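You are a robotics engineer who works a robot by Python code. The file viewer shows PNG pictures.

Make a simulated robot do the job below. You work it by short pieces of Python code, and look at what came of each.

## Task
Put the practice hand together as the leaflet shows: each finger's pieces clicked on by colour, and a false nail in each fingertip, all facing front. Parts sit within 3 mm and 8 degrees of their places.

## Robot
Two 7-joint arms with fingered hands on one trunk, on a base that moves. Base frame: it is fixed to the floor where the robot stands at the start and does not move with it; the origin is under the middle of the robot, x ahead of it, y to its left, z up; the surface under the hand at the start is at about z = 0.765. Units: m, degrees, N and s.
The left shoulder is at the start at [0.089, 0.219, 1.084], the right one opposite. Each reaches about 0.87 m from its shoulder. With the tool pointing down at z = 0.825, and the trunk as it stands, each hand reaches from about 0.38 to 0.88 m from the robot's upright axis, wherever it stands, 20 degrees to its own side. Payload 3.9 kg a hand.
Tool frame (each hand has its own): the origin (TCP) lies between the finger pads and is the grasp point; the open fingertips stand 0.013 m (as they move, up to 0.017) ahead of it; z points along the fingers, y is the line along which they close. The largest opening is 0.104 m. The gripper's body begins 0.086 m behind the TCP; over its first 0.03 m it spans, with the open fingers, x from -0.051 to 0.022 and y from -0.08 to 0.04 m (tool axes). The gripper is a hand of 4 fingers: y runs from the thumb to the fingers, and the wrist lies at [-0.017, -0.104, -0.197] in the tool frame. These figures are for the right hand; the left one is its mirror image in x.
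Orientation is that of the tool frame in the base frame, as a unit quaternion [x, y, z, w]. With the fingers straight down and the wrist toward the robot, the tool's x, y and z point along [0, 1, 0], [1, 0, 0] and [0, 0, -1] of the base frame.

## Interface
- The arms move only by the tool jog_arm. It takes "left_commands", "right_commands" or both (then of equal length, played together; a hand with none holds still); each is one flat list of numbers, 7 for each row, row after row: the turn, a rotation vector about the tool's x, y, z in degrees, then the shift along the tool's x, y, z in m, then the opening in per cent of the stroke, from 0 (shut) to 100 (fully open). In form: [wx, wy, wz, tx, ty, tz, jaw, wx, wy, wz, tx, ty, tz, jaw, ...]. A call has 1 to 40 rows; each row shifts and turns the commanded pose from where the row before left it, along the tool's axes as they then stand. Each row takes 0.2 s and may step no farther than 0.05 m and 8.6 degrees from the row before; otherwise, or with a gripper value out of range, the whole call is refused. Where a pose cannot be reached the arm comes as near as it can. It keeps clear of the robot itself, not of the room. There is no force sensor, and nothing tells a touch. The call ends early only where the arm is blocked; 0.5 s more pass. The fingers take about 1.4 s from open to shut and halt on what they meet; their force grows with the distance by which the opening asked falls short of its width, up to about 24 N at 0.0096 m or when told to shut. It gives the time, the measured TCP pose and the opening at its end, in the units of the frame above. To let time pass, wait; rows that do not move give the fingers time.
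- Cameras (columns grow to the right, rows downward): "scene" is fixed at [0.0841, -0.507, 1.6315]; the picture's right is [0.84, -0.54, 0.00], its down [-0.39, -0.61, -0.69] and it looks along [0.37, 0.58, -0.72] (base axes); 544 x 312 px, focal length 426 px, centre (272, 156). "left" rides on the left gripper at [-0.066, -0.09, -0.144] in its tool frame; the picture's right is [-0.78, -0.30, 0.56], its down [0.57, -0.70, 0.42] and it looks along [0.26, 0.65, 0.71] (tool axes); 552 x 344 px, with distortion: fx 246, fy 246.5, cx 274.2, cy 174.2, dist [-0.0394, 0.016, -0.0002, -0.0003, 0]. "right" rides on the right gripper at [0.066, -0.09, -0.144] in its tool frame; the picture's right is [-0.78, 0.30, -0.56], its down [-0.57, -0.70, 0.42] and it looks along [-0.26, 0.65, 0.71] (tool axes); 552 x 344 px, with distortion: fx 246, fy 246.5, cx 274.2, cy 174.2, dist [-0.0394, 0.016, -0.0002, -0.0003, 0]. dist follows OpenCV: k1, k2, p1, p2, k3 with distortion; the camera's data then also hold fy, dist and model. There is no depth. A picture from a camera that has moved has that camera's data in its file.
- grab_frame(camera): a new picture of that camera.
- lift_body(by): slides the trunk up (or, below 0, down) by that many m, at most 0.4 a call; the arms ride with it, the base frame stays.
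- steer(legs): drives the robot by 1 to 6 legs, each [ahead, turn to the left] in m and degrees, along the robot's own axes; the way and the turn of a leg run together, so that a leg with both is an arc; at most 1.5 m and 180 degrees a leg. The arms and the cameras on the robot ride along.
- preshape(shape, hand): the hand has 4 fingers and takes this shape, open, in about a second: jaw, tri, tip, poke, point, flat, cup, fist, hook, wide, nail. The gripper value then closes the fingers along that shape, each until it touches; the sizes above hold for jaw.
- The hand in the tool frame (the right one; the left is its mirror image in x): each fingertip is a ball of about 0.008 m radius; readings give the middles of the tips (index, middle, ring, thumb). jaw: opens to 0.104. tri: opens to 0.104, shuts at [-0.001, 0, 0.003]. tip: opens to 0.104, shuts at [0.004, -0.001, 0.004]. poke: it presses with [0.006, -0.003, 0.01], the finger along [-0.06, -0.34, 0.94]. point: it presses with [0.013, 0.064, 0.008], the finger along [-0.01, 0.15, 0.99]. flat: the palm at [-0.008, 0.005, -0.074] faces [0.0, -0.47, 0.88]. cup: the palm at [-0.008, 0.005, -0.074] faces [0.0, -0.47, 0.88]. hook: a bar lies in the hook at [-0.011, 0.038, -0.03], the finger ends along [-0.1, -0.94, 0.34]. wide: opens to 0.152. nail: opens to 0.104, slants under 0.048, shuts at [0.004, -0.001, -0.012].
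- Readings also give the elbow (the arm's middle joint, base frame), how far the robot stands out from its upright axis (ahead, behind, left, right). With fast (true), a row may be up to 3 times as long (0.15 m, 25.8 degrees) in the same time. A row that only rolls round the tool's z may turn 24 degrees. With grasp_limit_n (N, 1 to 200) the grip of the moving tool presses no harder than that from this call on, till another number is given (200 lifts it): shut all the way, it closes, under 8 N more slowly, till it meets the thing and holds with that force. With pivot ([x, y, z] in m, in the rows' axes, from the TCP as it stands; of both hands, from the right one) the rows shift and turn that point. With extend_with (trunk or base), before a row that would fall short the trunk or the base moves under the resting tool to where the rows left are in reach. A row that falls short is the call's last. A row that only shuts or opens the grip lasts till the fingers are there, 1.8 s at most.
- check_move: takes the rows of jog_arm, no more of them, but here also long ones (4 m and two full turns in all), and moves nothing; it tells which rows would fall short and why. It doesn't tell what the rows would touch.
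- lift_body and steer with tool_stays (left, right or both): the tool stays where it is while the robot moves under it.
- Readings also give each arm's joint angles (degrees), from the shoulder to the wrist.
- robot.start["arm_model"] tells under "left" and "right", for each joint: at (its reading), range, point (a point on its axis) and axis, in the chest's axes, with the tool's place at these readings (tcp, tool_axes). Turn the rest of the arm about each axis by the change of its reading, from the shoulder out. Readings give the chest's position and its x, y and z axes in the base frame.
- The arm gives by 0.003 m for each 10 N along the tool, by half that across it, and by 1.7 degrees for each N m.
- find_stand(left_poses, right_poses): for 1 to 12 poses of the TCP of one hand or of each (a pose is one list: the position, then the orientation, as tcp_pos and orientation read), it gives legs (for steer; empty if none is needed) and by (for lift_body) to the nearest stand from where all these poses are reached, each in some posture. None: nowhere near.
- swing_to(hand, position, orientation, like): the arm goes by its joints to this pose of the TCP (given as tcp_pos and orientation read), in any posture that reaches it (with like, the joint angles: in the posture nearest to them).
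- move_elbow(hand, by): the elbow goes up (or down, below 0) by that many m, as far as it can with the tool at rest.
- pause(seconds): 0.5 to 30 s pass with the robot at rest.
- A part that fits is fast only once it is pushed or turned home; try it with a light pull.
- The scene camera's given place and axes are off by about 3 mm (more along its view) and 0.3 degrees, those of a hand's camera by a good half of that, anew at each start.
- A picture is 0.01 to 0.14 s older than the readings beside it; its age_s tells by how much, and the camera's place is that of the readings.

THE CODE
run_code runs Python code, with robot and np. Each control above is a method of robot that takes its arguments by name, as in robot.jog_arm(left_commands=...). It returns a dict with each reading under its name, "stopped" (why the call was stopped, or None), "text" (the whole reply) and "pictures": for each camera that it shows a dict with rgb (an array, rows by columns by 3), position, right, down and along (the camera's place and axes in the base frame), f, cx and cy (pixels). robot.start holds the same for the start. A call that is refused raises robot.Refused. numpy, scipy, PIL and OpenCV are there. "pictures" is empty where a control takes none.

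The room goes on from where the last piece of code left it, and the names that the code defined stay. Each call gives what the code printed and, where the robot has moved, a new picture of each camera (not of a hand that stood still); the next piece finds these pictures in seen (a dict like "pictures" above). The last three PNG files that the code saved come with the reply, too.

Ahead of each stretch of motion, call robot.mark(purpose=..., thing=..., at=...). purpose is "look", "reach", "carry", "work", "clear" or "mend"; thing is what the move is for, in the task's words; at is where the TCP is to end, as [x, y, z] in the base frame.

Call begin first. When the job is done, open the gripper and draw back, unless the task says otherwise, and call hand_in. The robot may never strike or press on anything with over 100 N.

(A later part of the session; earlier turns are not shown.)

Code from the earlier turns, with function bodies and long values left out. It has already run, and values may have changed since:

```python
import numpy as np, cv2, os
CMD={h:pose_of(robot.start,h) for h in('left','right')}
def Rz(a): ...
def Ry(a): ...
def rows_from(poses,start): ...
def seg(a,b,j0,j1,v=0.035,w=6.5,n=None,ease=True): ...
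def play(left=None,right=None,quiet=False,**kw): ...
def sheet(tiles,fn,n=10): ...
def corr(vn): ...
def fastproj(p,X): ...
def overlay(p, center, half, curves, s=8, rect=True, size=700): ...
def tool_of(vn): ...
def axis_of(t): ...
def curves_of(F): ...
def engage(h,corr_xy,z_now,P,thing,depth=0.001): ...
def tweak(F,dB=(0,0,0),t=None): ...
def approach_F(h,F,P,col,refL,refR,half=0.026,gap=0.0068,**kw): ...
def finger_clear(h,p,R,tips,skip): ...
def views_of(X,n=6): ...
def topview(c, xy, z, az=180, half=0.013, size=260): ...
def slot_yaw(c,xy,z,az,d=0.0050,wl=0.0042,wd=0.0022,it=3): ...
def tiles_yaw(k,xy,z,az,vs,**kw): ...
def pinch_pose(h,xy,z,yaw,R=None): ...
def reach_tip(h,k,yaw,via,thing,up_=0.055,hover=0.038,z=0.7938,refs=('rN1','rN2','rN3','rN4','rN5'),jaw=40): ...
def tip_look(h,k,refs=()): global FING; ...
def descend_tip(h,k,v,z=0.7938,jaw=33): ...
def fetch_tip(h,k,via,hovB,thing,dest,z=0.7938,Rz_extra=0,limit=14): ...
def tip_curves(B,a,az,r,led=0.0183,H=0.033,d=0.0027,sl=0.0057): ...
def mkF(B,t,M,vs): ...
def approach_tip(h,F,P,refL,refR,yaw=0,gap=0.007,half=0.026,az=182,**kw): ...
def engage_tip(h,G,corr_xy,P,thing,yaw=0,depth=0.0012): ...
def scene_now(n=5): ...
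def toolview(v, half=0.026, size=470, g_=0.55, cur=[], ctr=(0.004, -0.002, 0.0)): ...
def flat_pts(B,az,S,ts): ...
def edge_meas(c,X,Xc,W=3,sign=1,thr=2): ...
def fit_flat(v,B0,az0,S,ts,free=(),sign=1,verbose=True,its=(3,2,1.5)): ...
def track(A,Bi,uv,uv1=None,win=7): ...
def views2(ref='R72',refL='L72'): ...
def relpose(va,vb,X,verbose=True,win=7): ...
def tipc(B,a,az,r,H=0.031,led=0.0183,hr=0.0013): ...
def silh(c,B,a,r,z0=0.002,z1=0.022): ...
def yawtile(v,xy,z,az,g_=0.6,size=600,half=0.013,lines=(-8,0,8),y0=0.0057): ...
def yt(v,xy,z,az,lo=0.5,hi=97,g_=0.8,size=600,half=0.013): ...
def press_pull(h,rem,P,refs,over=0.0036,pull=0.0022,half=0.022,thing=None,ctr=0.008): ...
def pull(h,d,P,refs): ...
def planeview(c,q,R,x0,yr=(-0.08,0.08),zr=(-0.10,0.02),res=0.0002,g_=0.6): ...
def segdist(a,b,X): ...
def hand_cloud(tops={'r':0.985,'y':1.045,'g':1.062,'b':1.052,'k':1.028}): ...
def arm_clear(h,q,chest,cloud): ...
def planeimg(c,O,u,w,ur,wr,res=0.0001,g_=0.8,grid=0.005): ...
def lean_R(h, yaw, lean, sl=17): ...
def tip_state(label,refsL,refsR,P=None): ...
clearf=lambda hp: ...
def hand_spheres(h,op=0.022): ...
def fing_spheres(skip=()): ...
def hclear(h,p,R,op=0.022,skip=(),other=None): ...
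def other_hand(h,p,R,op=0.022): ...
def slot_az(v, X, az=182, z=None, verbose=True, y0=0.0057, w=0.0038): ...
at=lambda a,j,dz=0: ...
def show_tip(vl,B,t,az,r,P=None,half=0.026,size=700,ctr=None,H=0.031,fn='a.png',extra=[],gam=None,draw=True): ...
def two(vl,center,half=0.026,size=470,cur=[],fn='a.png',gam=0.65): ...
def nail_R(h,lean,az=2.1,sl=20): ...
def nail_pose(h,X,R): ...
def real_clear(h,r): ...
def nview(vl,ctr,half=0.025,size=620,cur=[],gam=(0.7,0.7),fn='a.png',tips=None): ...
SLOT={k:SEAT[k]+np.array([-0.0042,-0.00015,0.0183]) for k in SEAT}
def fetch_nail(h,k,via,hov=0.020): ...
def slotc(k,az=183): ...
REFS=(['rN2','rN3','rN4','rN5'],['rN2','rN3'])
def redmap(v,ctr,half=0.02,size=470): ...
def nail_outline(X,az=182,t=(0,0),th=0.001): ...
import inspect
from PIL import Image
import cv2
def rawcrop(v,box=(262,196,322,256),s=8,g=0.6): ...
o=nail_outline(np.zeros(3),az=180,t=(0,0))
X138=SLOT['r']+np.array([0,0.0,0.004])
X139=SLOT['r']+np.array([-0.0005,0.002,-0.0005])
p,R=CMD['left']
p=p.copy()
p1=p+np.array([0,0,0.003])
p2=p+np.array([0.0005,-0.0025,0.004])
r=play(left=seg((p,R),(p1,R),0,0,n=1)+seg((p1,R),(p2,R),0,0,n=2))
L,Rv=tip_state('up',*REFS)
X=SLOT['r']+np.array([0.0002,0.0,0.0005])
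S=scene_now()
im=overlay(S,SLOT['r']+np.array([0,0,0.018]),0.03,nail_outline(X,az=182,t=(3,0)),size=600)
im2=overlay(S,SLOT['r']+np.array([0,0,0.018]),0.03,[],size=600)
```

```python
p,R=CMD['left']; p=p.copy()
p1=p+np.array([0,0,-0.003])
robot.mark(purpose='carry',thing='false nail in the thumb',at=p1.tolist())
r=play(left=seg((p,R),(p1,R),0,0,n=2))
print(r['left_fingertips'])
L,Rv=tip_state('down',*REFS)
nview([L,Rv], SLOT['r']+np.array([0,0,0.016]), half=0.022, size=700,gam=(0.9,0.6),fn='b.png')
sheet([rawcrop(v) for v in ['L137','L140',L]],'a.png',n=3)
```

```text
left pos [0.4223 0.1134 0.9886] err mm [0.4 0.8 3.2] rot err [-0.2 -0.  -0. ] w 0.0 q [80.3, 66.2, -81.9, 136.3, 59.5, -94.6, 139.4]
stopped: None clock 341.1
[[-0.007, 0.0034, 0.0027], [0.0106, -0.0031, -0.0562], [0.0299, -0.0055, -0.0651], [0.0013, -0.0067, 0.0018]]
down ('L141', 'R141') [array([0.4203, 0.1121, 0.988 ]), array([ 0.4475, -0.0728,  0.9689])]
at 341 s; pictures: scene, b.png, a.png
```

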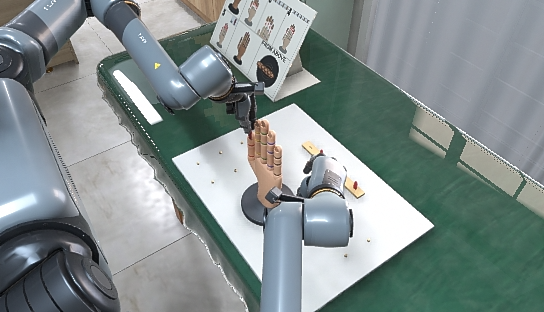

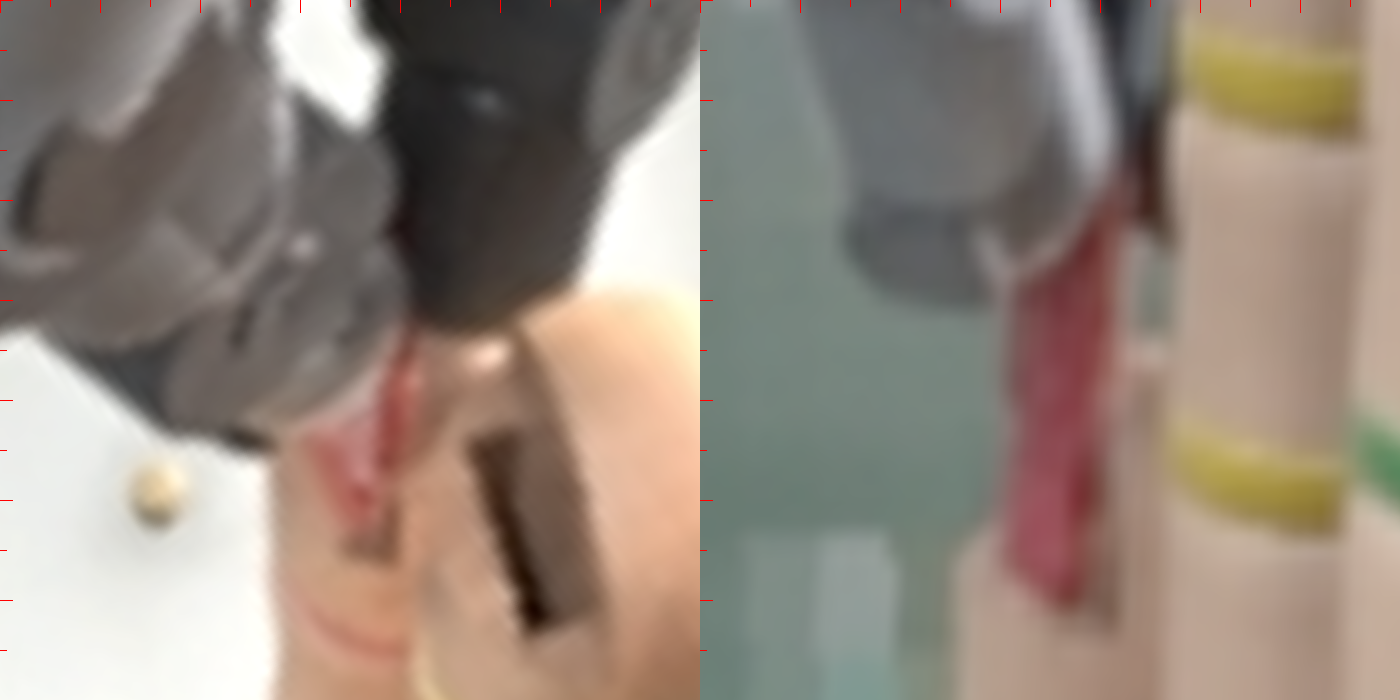

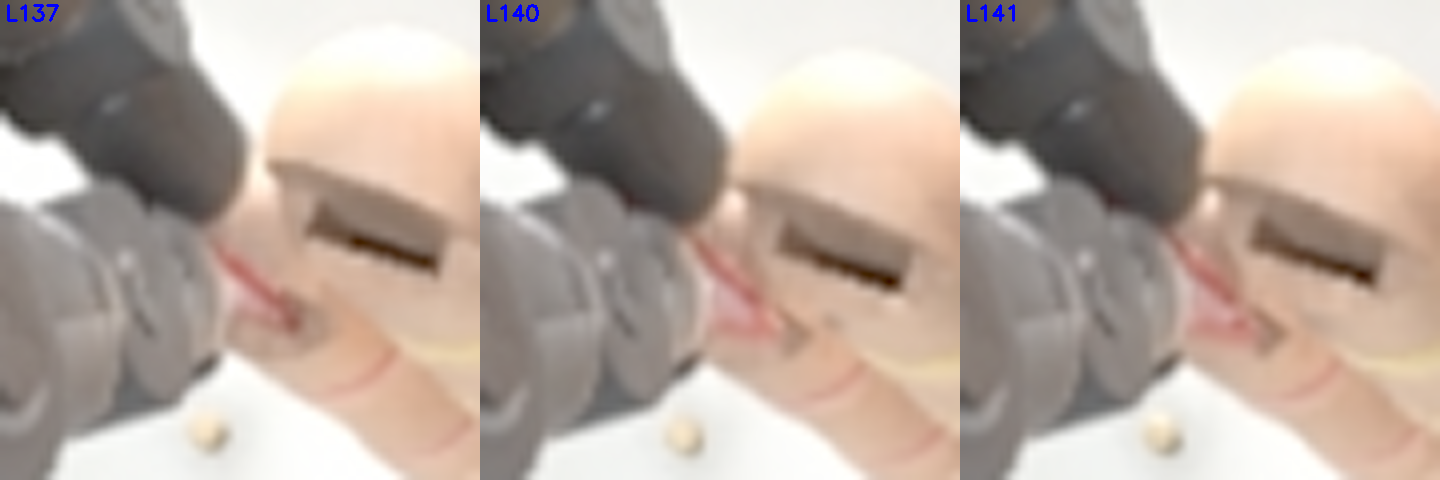

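```python
p,R=CMD['left']; p=p.copy()
p1=p+np.array([0,0,0.0022]); p2=p1+np.array([0.0004,0.0015,0.0003])
r=play(left=seg((p,R),(p1,R),0,0,n=1)+seg((p1,R),(p2,R),0,0,n=1))
print(r['left_fingertips'])
L,Rv=tip_state('shift',*REFS)
c0=SLOT['r']+np.array([0,0,0.004])
two(['L138','L141',L,'L137','R138','R141',Rv,'R137'],c0,half=0.011,size=400,fn='a.png',gam=[1.3]*4+[0.6]*4)
```

```text
left pos [0.4218 0.1133 0.9883] err mm [-0.5 -0.8  0.4] rot err [-0.2 -0.  -0. ] w 0.0 q [80.4, 66.4, -81.7, 136.2, 59.7, -94.6, 139.2]
stopped: None clock 341.8
[[-0.007, 0.0034, 0.0027], [0.0106, -0.0031, -0.0562], [0.0299, -0.0055, -0.0651], [0.0013, -0.0067, 0.0018]]
shift ('L142', 'R142') [array([0.4213, 0.1132, 0.9887]), array([ 0.4475, -0.0727,  0.9688])]
Traceback (most recent call last):
  File "code209", line 7, in <module>
    two(['L138','L141',L,'L137','R138','R141',Rv,'R137'],c0,half=0.011,size=400,fn='a.png',gam=[1.3]*4+[0.6]*4)
    ~~~^^^^^^^^^^^^^^^^^^^^^^^^^^^^^^^^^^^^^^^^^^^^^^^^^^^^^^^^^^^^^^^^^^^^^^^^^^^^^^^^^^^^^^^^^^^^^^^^^^^^^^^^
  File "code180", line 7, in two
    c=dict(corr(v)); g_=gam if np.isscalar(gam) else gam[v[0]]
                                                     ~~~^^^^^^
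TypeError: list indices must be integers or slices, not str
at 342 s; pictures: scene
```

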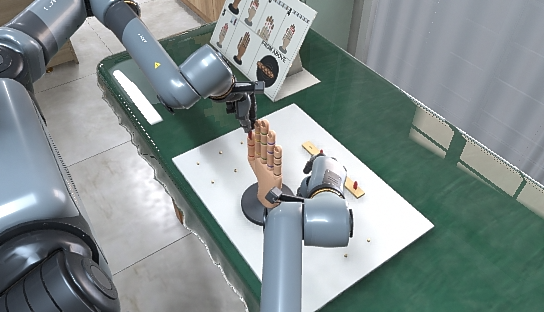

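```python
two(['L138','L141',L,'L137','R138','R141',Rv,'R137'],c0,half=0.011,size=400,fn='a.png',gam={'L':1.3,'R':0.6})
```

```text
at 342 s; pictures: a.png
```

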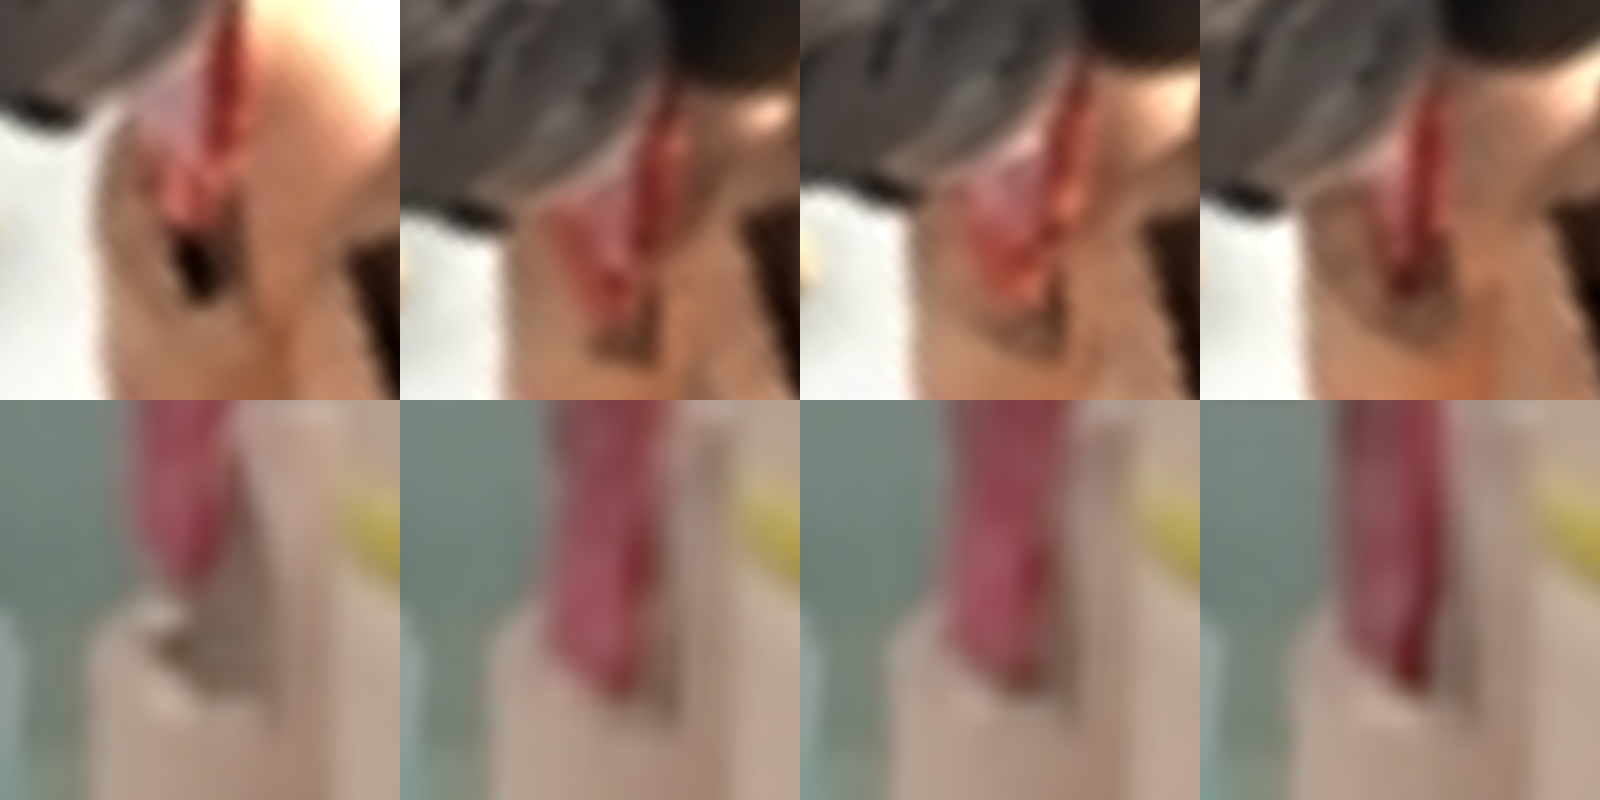

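```python
p,R=CMD['left']; p=p.copy()
p1=p+np.array([0,0.0002,-0.0035])
r=play(left=seg((p,R),(p1,R),0,0,n=2))
print(r['left_fingertips'])
L,Rv=tip_state('down',*REFS)
two(['L138','L142',L,'L137','R138','R142',Rv,'R137'],c0,half=0.011,size=400,fn='a.png',gam={'L':1.3,'R':0.6})
```

```text
left pos [0.4212 0.1132 0.989 ] err mm [-1.1 -1.1  4.6] rot err [-0.1 -0.2 -0. ] w 0.0 q [80.1, 66.4, -81.9, 136.3, 59.2, -94.5, 139.3]
stopped: None clock 342.5
[[-0.0072, 0.0036, 0.0036], [0.0106, -0.0031, -0.0562], [0.0299, -0.0055, -0.0651], [0.0013, -0.0067, 0.0018]]
down ('L143', 'R143') [array([0.4206, 0.1136, 0.9879]), array([ 0.447 , -0.0728,  0.9692])]
at 343 s; pictures: scene, a.png
```

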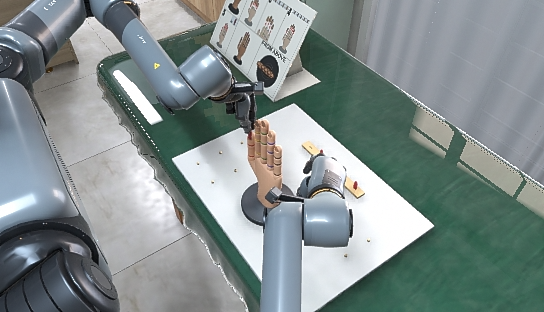

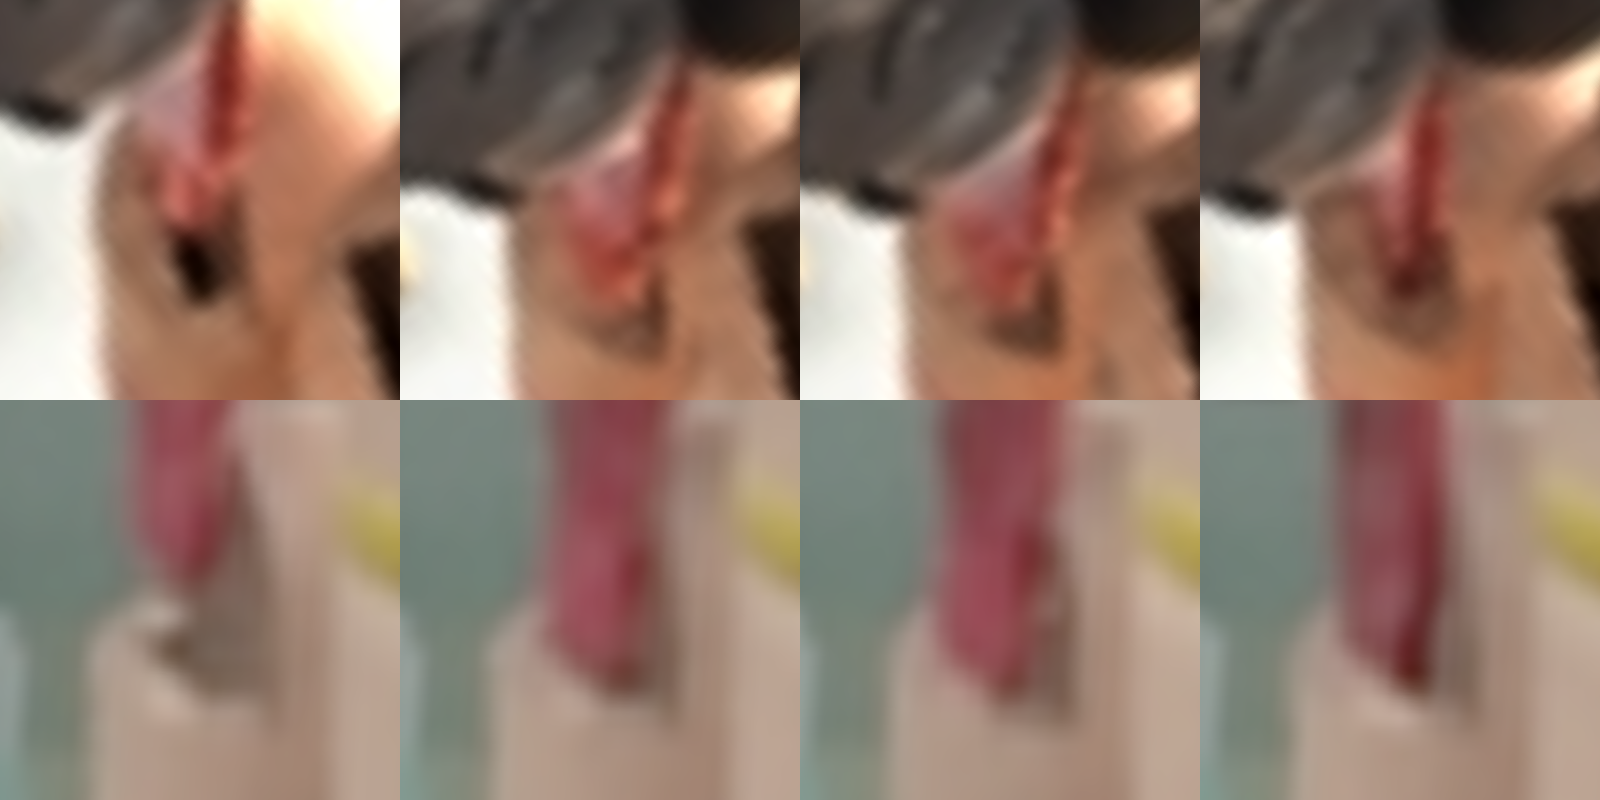

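```python
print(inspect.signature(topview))
def tv(v,X,half=0.009,size=450,g=1.2,az=183,lab=True):
    c=dict(corr(v)); c['rgb']=(255*(np.asarray(c['rgb'])/255.0)**g)
    u=np.array([0,-1.,0]); w=np.array([1.,0,0])
    s=np.linspace(-half,half,size)
    U,W=np.meshgrid(s,-s)
    P=X+U[...,None]*u+W[...,None]*w
    uv=fastproj(c,P.reshape(-1,3)).reshape(size,size,2).astype(np.float32)
    im=cv2.remap(c['rgb'].astype(np.float32),uv[...,0],uv[...,1],cv2.INTER_CUBIC)
    im=np.clip(im,0,255).astype(np.uint8).copy()
    k=size/(2*half)
    Rr=Rz(az-180)
    pts=[Rr@np.array([a,b,0]) for a,b in ((-.0015,-.0049),(-.0015,.0049),(.0015,.0049),(.0015,-.0049))]
    pp=np.array([[size/2-q[1]*k,size/2-q[0]*k] for q in pts]).astype(np.int32)
    if lab:
        cv2.polylines(im,[pp],True,(0,255,255),1)
    cv2.putText(im,v,(5,20),cv2.FONT_HERSHEY_SIMPLEX,0.7,(0,0,255),2)
    return im
sheet([tv(v,SLOT['r']) for v in ['L128','L138','L141','L142','L143','L137']],'a.png',n=3)
sheet([tv(v,SLOT['r'],g=0.6) for v in ['R128','R138','R141','R142','R143','R137']],'b.png',n=3)
```

```text
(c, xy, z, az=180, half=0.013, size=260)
at 343 s; pictures: a.png, b.png
```

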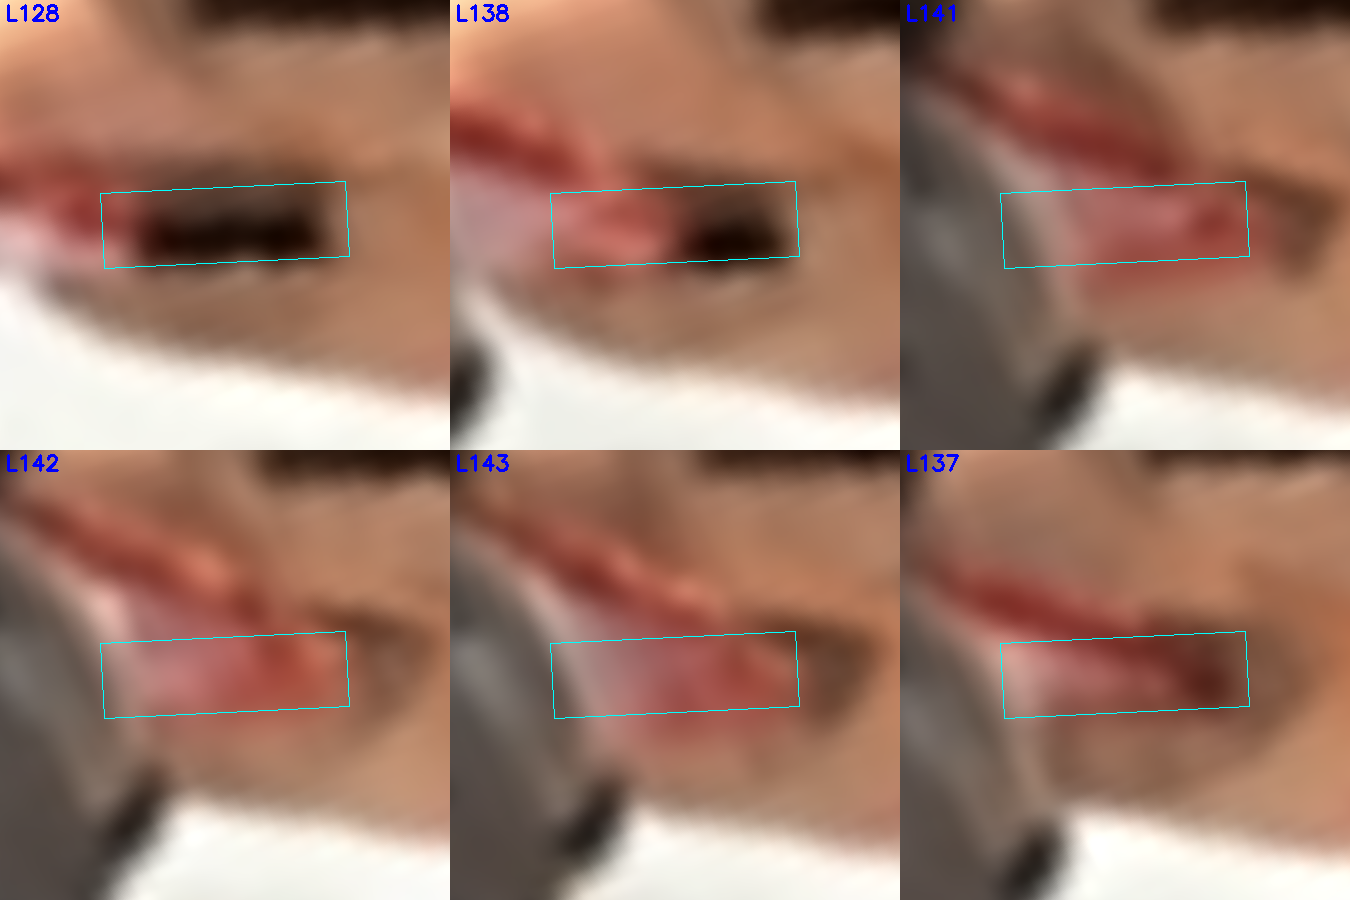

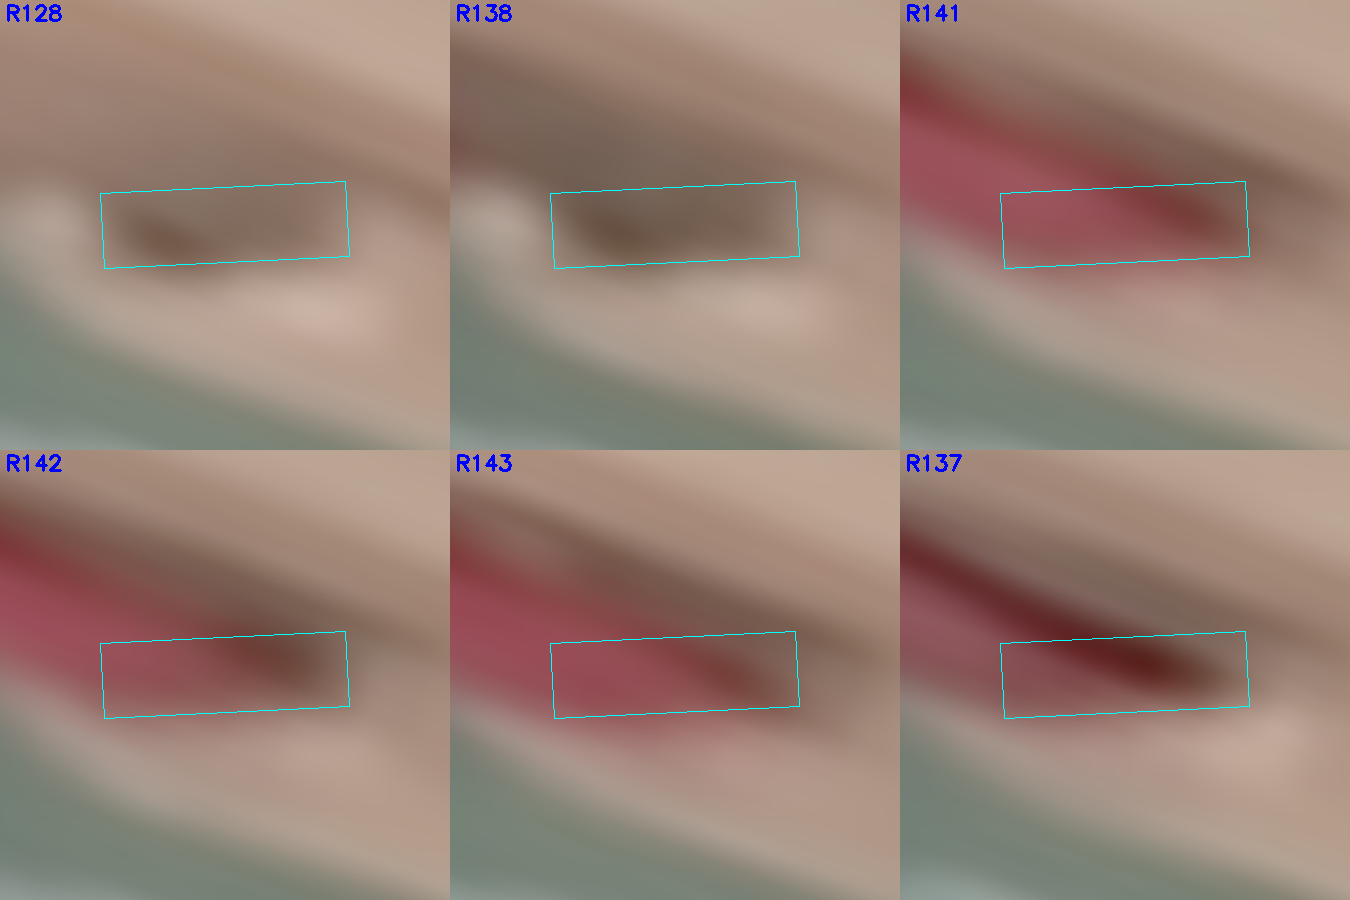

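```python
p,R=CMD['left']; p=p.copy()
p1=p+np.array([0,0,0.0037])
Xt=SLOT['r']+np.array([-0.0006,-0.0002,0.0008])
pc=tool_of('L142')[0]            # camera-measured TCP in the unloaded state
dR=Rz(-6)@Ry(-5)
p2=p1+(dR-np.eye(3))@(pc-Xt)+np.array([0.0012,0.0003,0.0004]); R2=dR@R
print(p2, hclear('left',p1,R,op=0.003), hclear('left',p2,R2,op=0.003), hclear('left',p2-[0,0,0.006],R2,op=0.003))
path=seg((p,R),(p1,R),0,0,n=1)+seg((p1,R),(p2,R2),0,0,n=3)
print(robot.check_move(left_commands=rows_from(path,CMD['left']))['text'][:400])
```

```text
[0.4211 0.1148 0.9884] 0.007095830534196643 0.007624822891494694 0.0019009606962189628
every row is in reach
left fingertips at the last pose, as now bent (base frame): [[0.428, 0.111, 0.988], [0.404, 0.132, 1.043], [0.389, 0.146, 1.047], [0.414, 0.11, 0.988]]
at 343 s; pictures: scene
```

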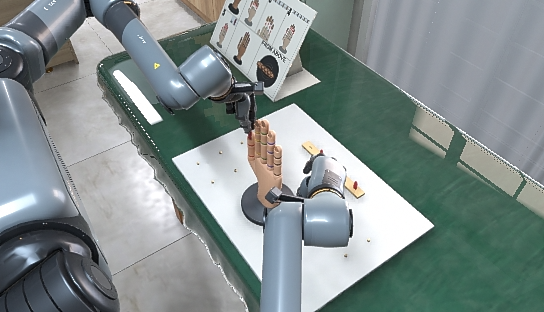

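```python
robot.mark(purpose='mend',thing='false nail in the thumb',at=p2.tolist())
r=play(left=path)
print(r['left_fingertips'])
L,Rv=tip_state('straight',*REFS)
sheet([tv(v,SLOT['r']) for v in ['L142',L,'L137']]+[tv(v,SLOT['r'],g=0.6) for v in ['R142',Rv,'R137']],'a.png',n=3)
nview([L,Rv], SLOT['r']+np.array([0,0,0.016]), half=0.022, size=700, cur=nail_outline(SLOT['r']+[0,0,0.001],az=183,t=(0,0)),gam=(0.9,0.6),fn='b.png')
```

```text
left pos [0.4198 0.1123 0.9904] err mm [-1.3 -2.5  2. ] rot err [-0.1 -0.1 -0.2] w 0.0 q [78.5, 69.8, -83.6, 140.4, 50.3, -90.8, 136.7]
stopped: None clock 343.6
[[-0.0072, 0.0036, 0.0036], [0.0106, -0.0031, -0.0562], [0.0299, -0.0055, -0.0651], [0.0013, -0.0067, 0.0018]]
straight ('L144', 'R144') [array([0.4184, 0.1146, 0.9908]), array([ 0.4474, -0.0725,  0.969 ])]
at 344 s; pictures: scene, left, a.png, b.png
```

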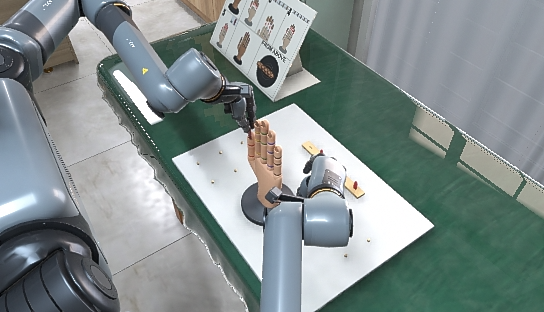

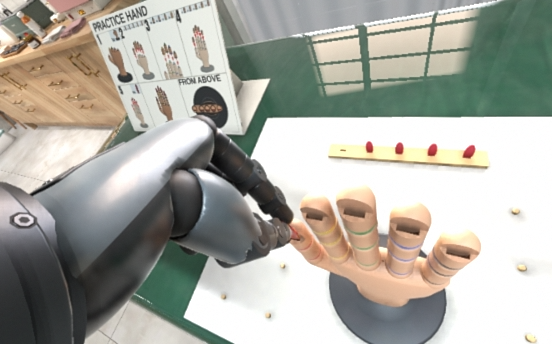

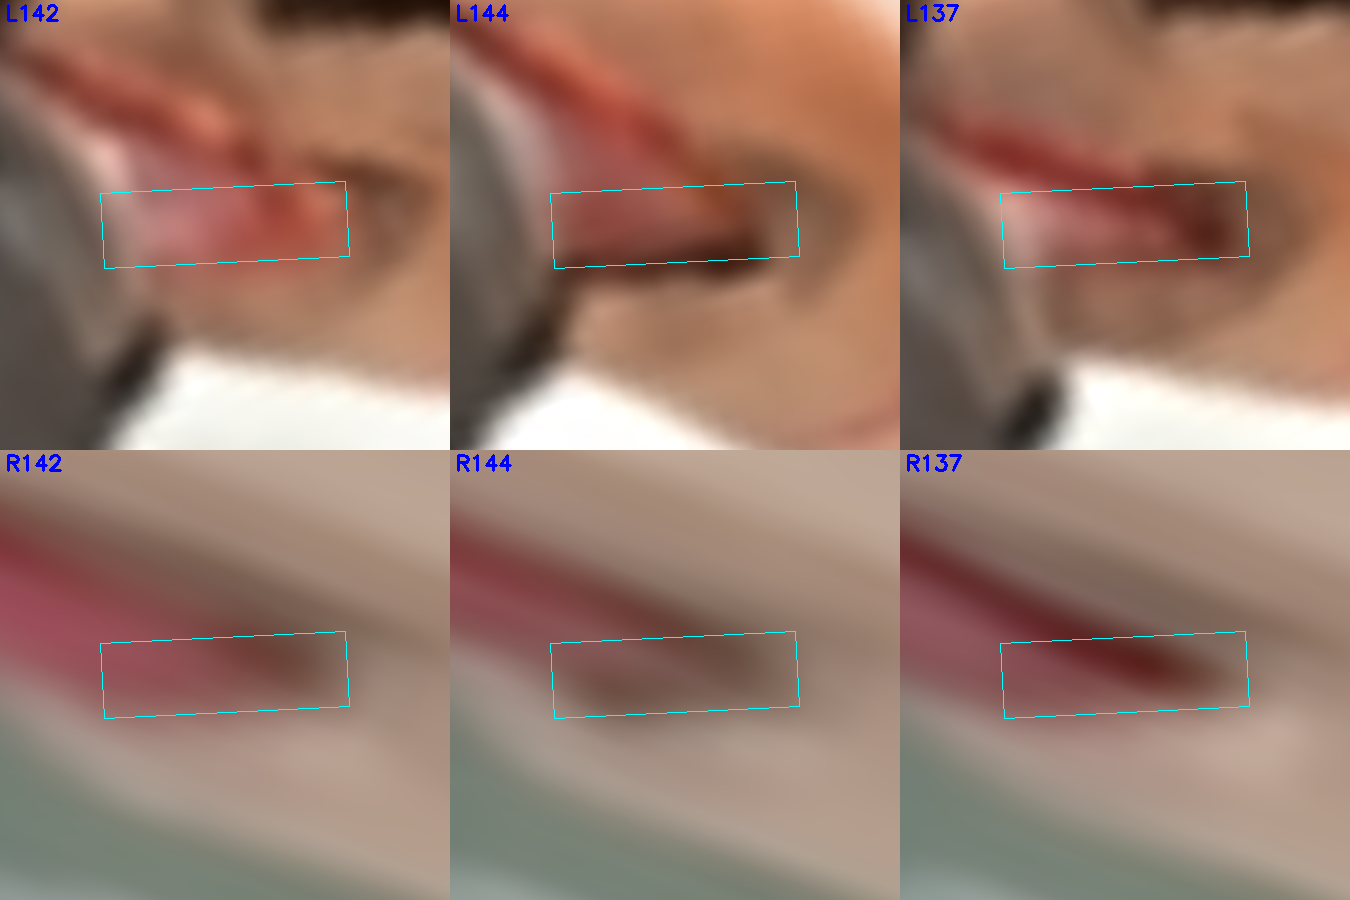

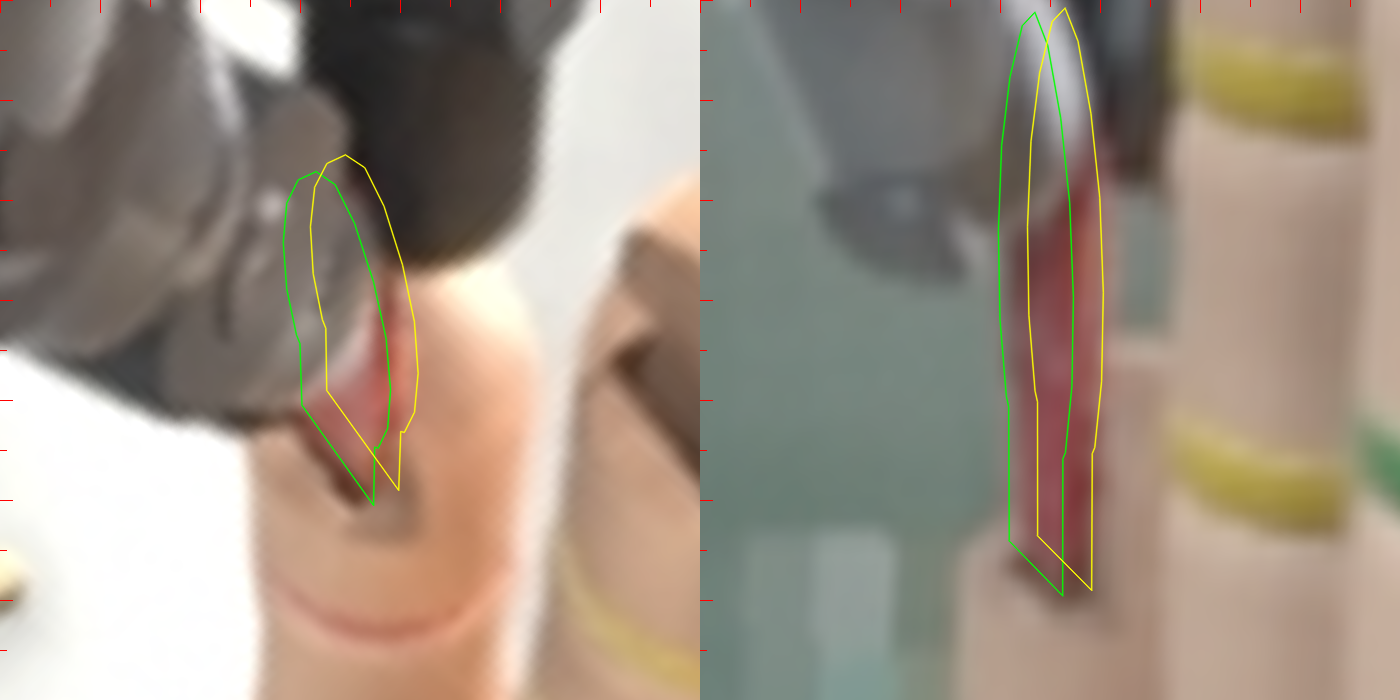

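```python
p,R=CMD['left']; p=p.copy()
p1=p+np.array([0.0002,0.0004,-0.0048])
robot.mark(purpose='carry',thing='false nail in the thumb',at=p1.tolist())
r=play(left=seg((p,R),(p1,R),0,0,n=3))
print(r['left_fingertips'])
L,Rv=tip_state('down',*REFS)
sheet([tv(v,SLOT['r']) for v in ['L144',L,'L137']]+[tv(v,SLOT['r'],g=0.6) for v in ['R144',Rv,'R137']],'a.png',n=3)
nview([L,Rv], SLOT['r']+np.array([0,0,0.016]), half=0.022, size=700,gam=(0.9,0.6),fn='b.png')
```

```text
left pos [0.4208 0.1148 0.9843] err mm [-0.5 -0.4  0.7] rot err [ 0.  -0.1  0.1] w 0.0 q [77.8, 69.6, -84.1, 140.2, 49.3, -90.5, 136.9]
stopped: None clock 344.4
[[-0.0072, 0.0036, 0.0036], [0.0106, -0.0031, -0.0562], [0.0299, -0.0055, -0.0651], [0.0013, -0.0067, 0.0018]]
down ('L145', 'R145') [array([0.4191, 0.1146, 0.9848]), array([ 0.4475, -0.0727,  0.9689])]
at 344 s; pictures: scene, left, a.png, b.png
```

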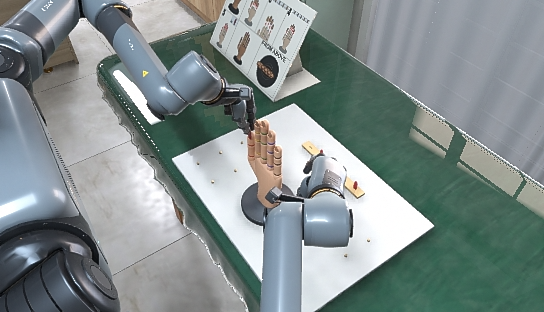

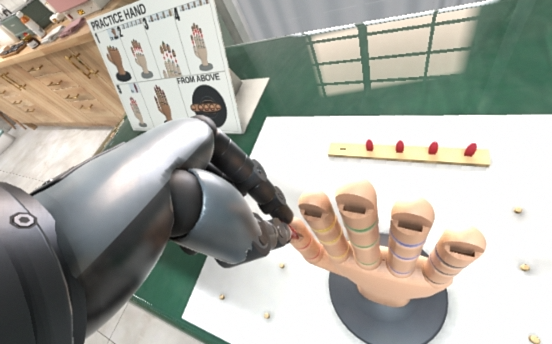

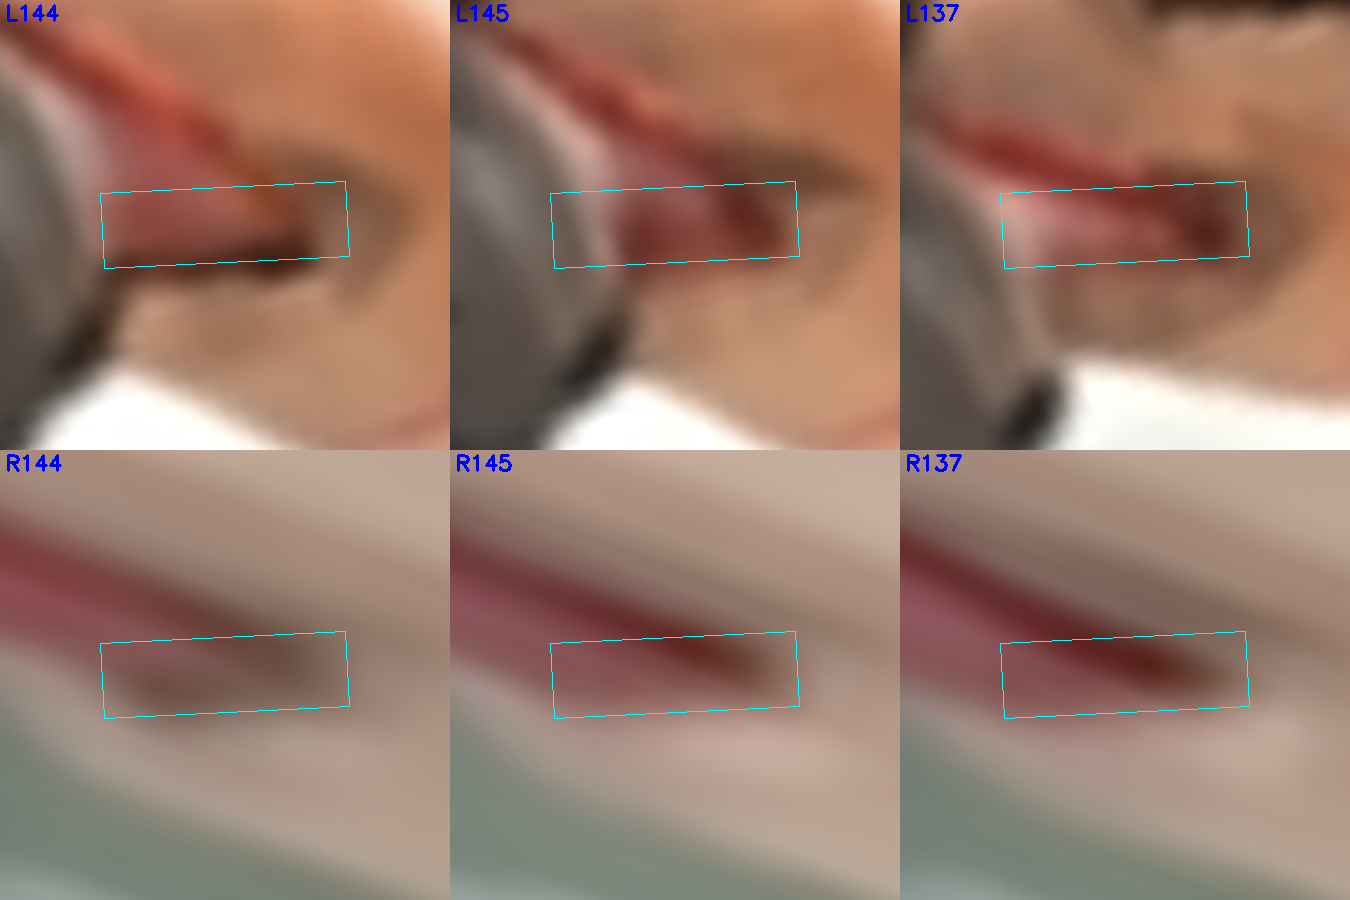

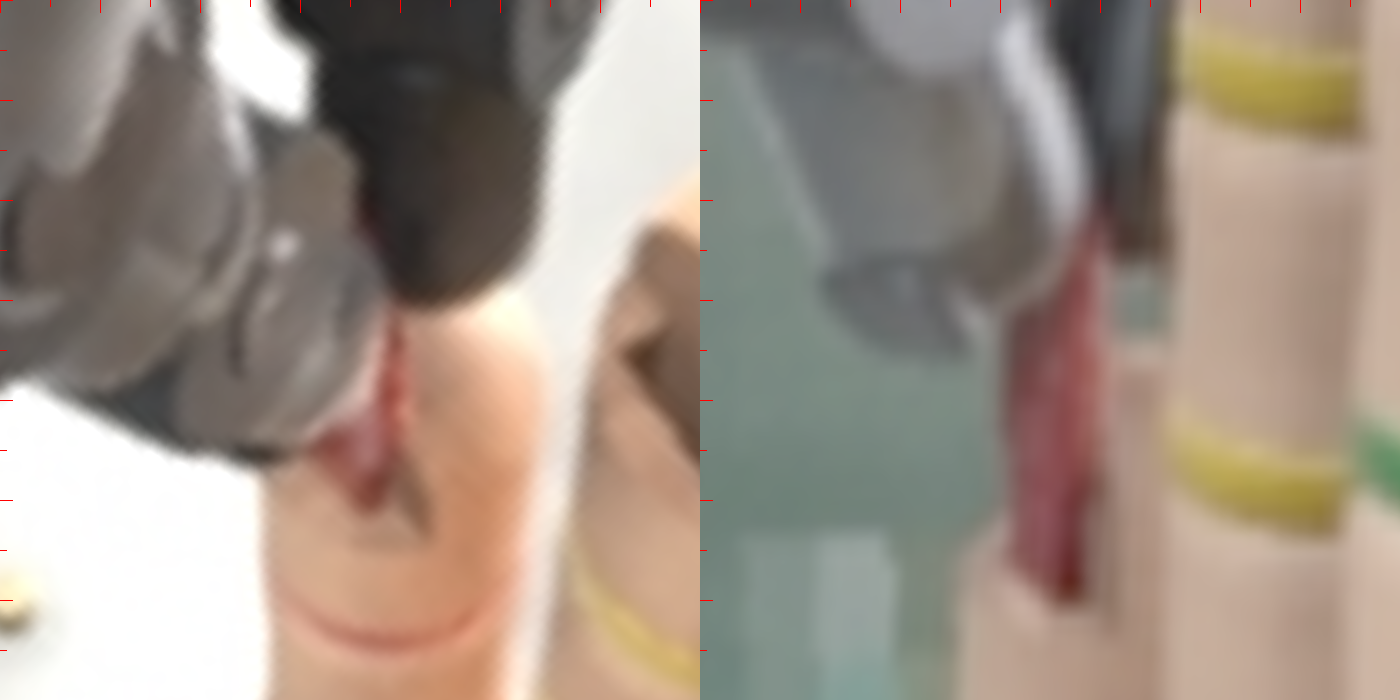

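```python
p,R=CMD['left']; p=p.copy()
p1=p+np.array([0.0002,0.0,-0.0033]); p2=p1+np.array([0,0,0.0022])
path=seg((p,R),(p1,R),0,0,n=2)+[(p1,R,0)]+[(p1,R,10)]+seg((p1,R),(p2,R),10,10,n=2)
print(path[0])
r=play(left=path)
print(r['left_fingertips'])
L,Rv=tip_state('loose',*REFS)
X=SLOT['r']+np.array([0,0.0,-0.0093])
nview([L,Rv], SLOT['r']+np.array([0,0,0.016]), half=0.022, size=700, cur=nail_outline(X,az=182,t=(0,0)),gam=(0.9,0.6))
nview([L,Rv], SLOT['r']+np.array([0,0,0.016]), half=0.022, size=700,gam=(0.9,0.6),fn='b.png')
```

```text
(array([0.4214, 0.1152, 0.982 ]), array([[-0.6463,  0.7542,  0.1158],
       [ 0.7291,  0.6552, -0.198 ],
       [-0.2252, -0.0436, -0.9733]]), 0.0)
left pos [0.4206 0.1136 0.9834] err mm [-0.9 -1.6  0.9] rot err [-0.1 -0.1 -0. ] w 0.0076 q [77.6, 69.4, -84.2, 140.1, 49.1, -90.4, 136.9]
stopped: None clock 346.9
[[-0.0082, 0.0118, 0.0051], [0.0114, -0.0046, -0.0459], [0.0299, -0.0067, -0.0545], [0.0001, -0.0139, 0.0028]]
loose ('L146', 'R146') [array([0.4207, 0.1145, 0.9835]), array([ 0.4475, -0.0727,  0.9688])]
at 347 s; pictures: scene, left, a.png, b.png
```

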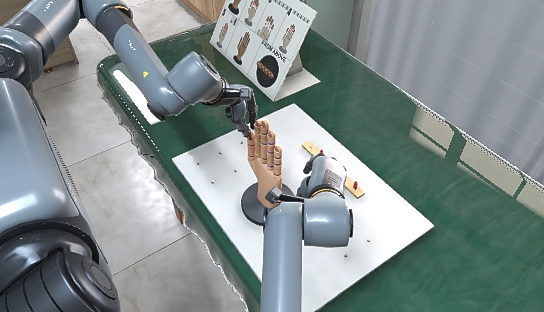

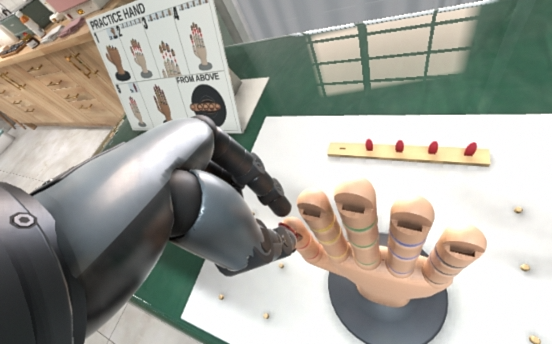

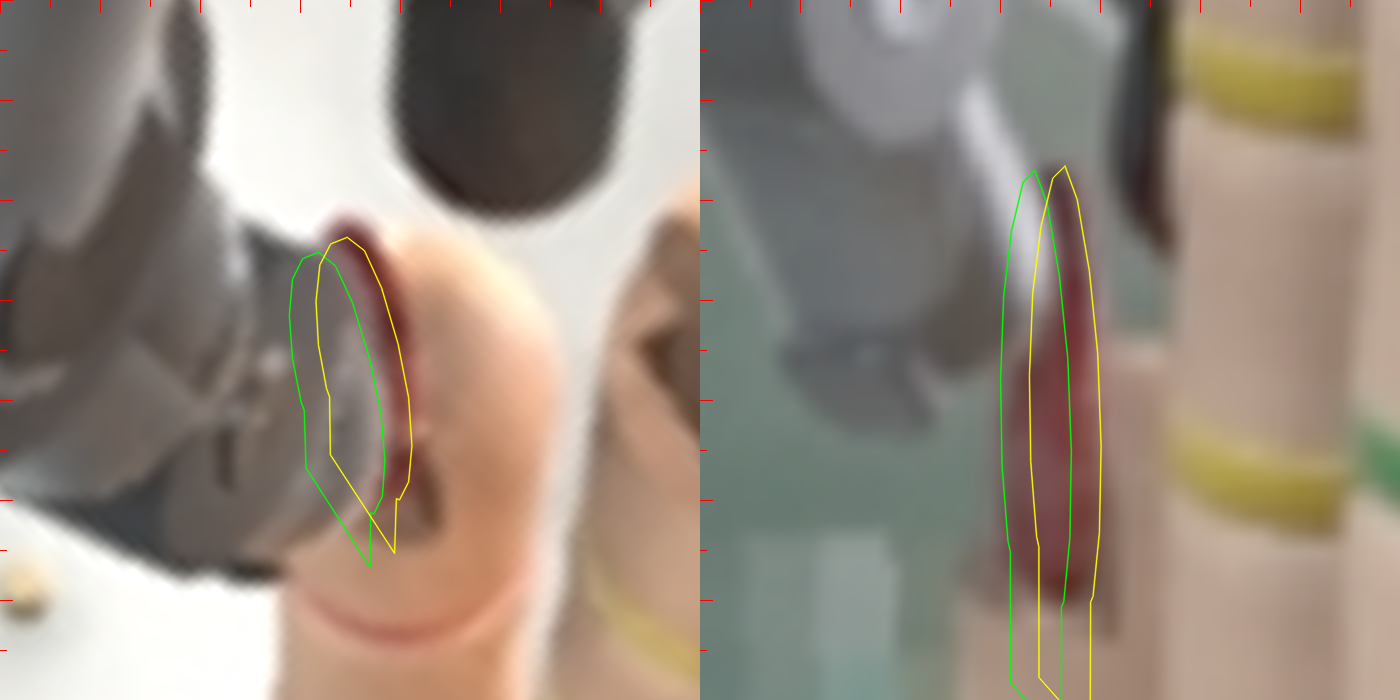

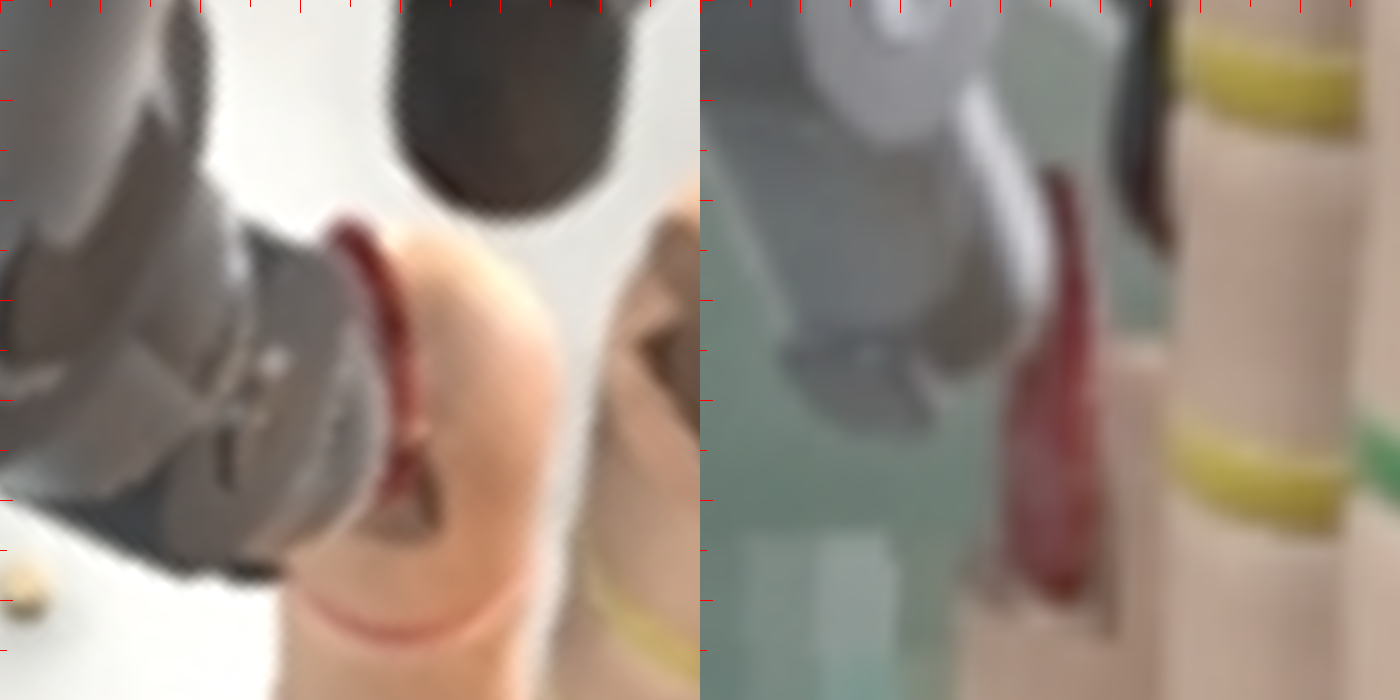

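```python
p,R=CMD['left']; p=p.copy()
robot.mark(purpose='work',thing='false nail in the thumb',at=(p-[0,0,0.002]).tolist())
r=play(left=[(p,R,0)],grasp_limit_n=14)
print(r['left_fingertips'])
L0,R0=tip_state('grip',*REFS)
p1=p+np.array([0,0,-0.0052])
r=play(left=seg((p,R),(p1,R),0,0,n=4,ease=False))
print(r['left_fingertips'])
L,Rv=tip_state('pressed',*REFS)
two([L0,L,R0,Rv],SLOT['r']+np.array([0,0,0.014]),half=0.02,size=450,fn='a.png',gam={'L':0.9,'R':0.6})
```

```text
left pos [0.4206 0.1136 0.9834] err mm [-0.9 -1.6  0.9] rot err [-0.1 -0.1 -0. ] w 0.0002 q [77.6, 69.4, -84.2, 140.1, 49.1, -90.4, 136.9]
stopped: None clock 347.8
[[-0.007, 0.0039, 0.0041], [0.011, -0.0037, -0.048], [0.0297, -0.0067, -0.0561], [0.001, -0.0073, 0.002]]
grip ('L147', 'R147') [array([0.4207, 0.1145, 0.9835]), array([ 0.4475, -0.0727,  0.9688])]
left pos [0.4205 0.1149 0.9816] err mm [-1.  -0.3  4.3] rot err [-0.2 -0.1  0.1] w 0.0002 q [77.2, 69.4, -84.4, 139.9, 48.3, -90.2, 137.0]
stopped: None clock 349.0
[[-0.0076, 0.0031, 0.003], [0.0108, -0.0035, -0.0571], [0.0297, -0.0049, -0.064], [0.0021, -0.0059, 0.0018]]
pressed ('L148', 'R148') [array([0.4195, 0.1142, 0.9811]), array([ 0.4468, -0.0727,  0.9694])]
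at 349 s; pictures: scene, left, a.png
```

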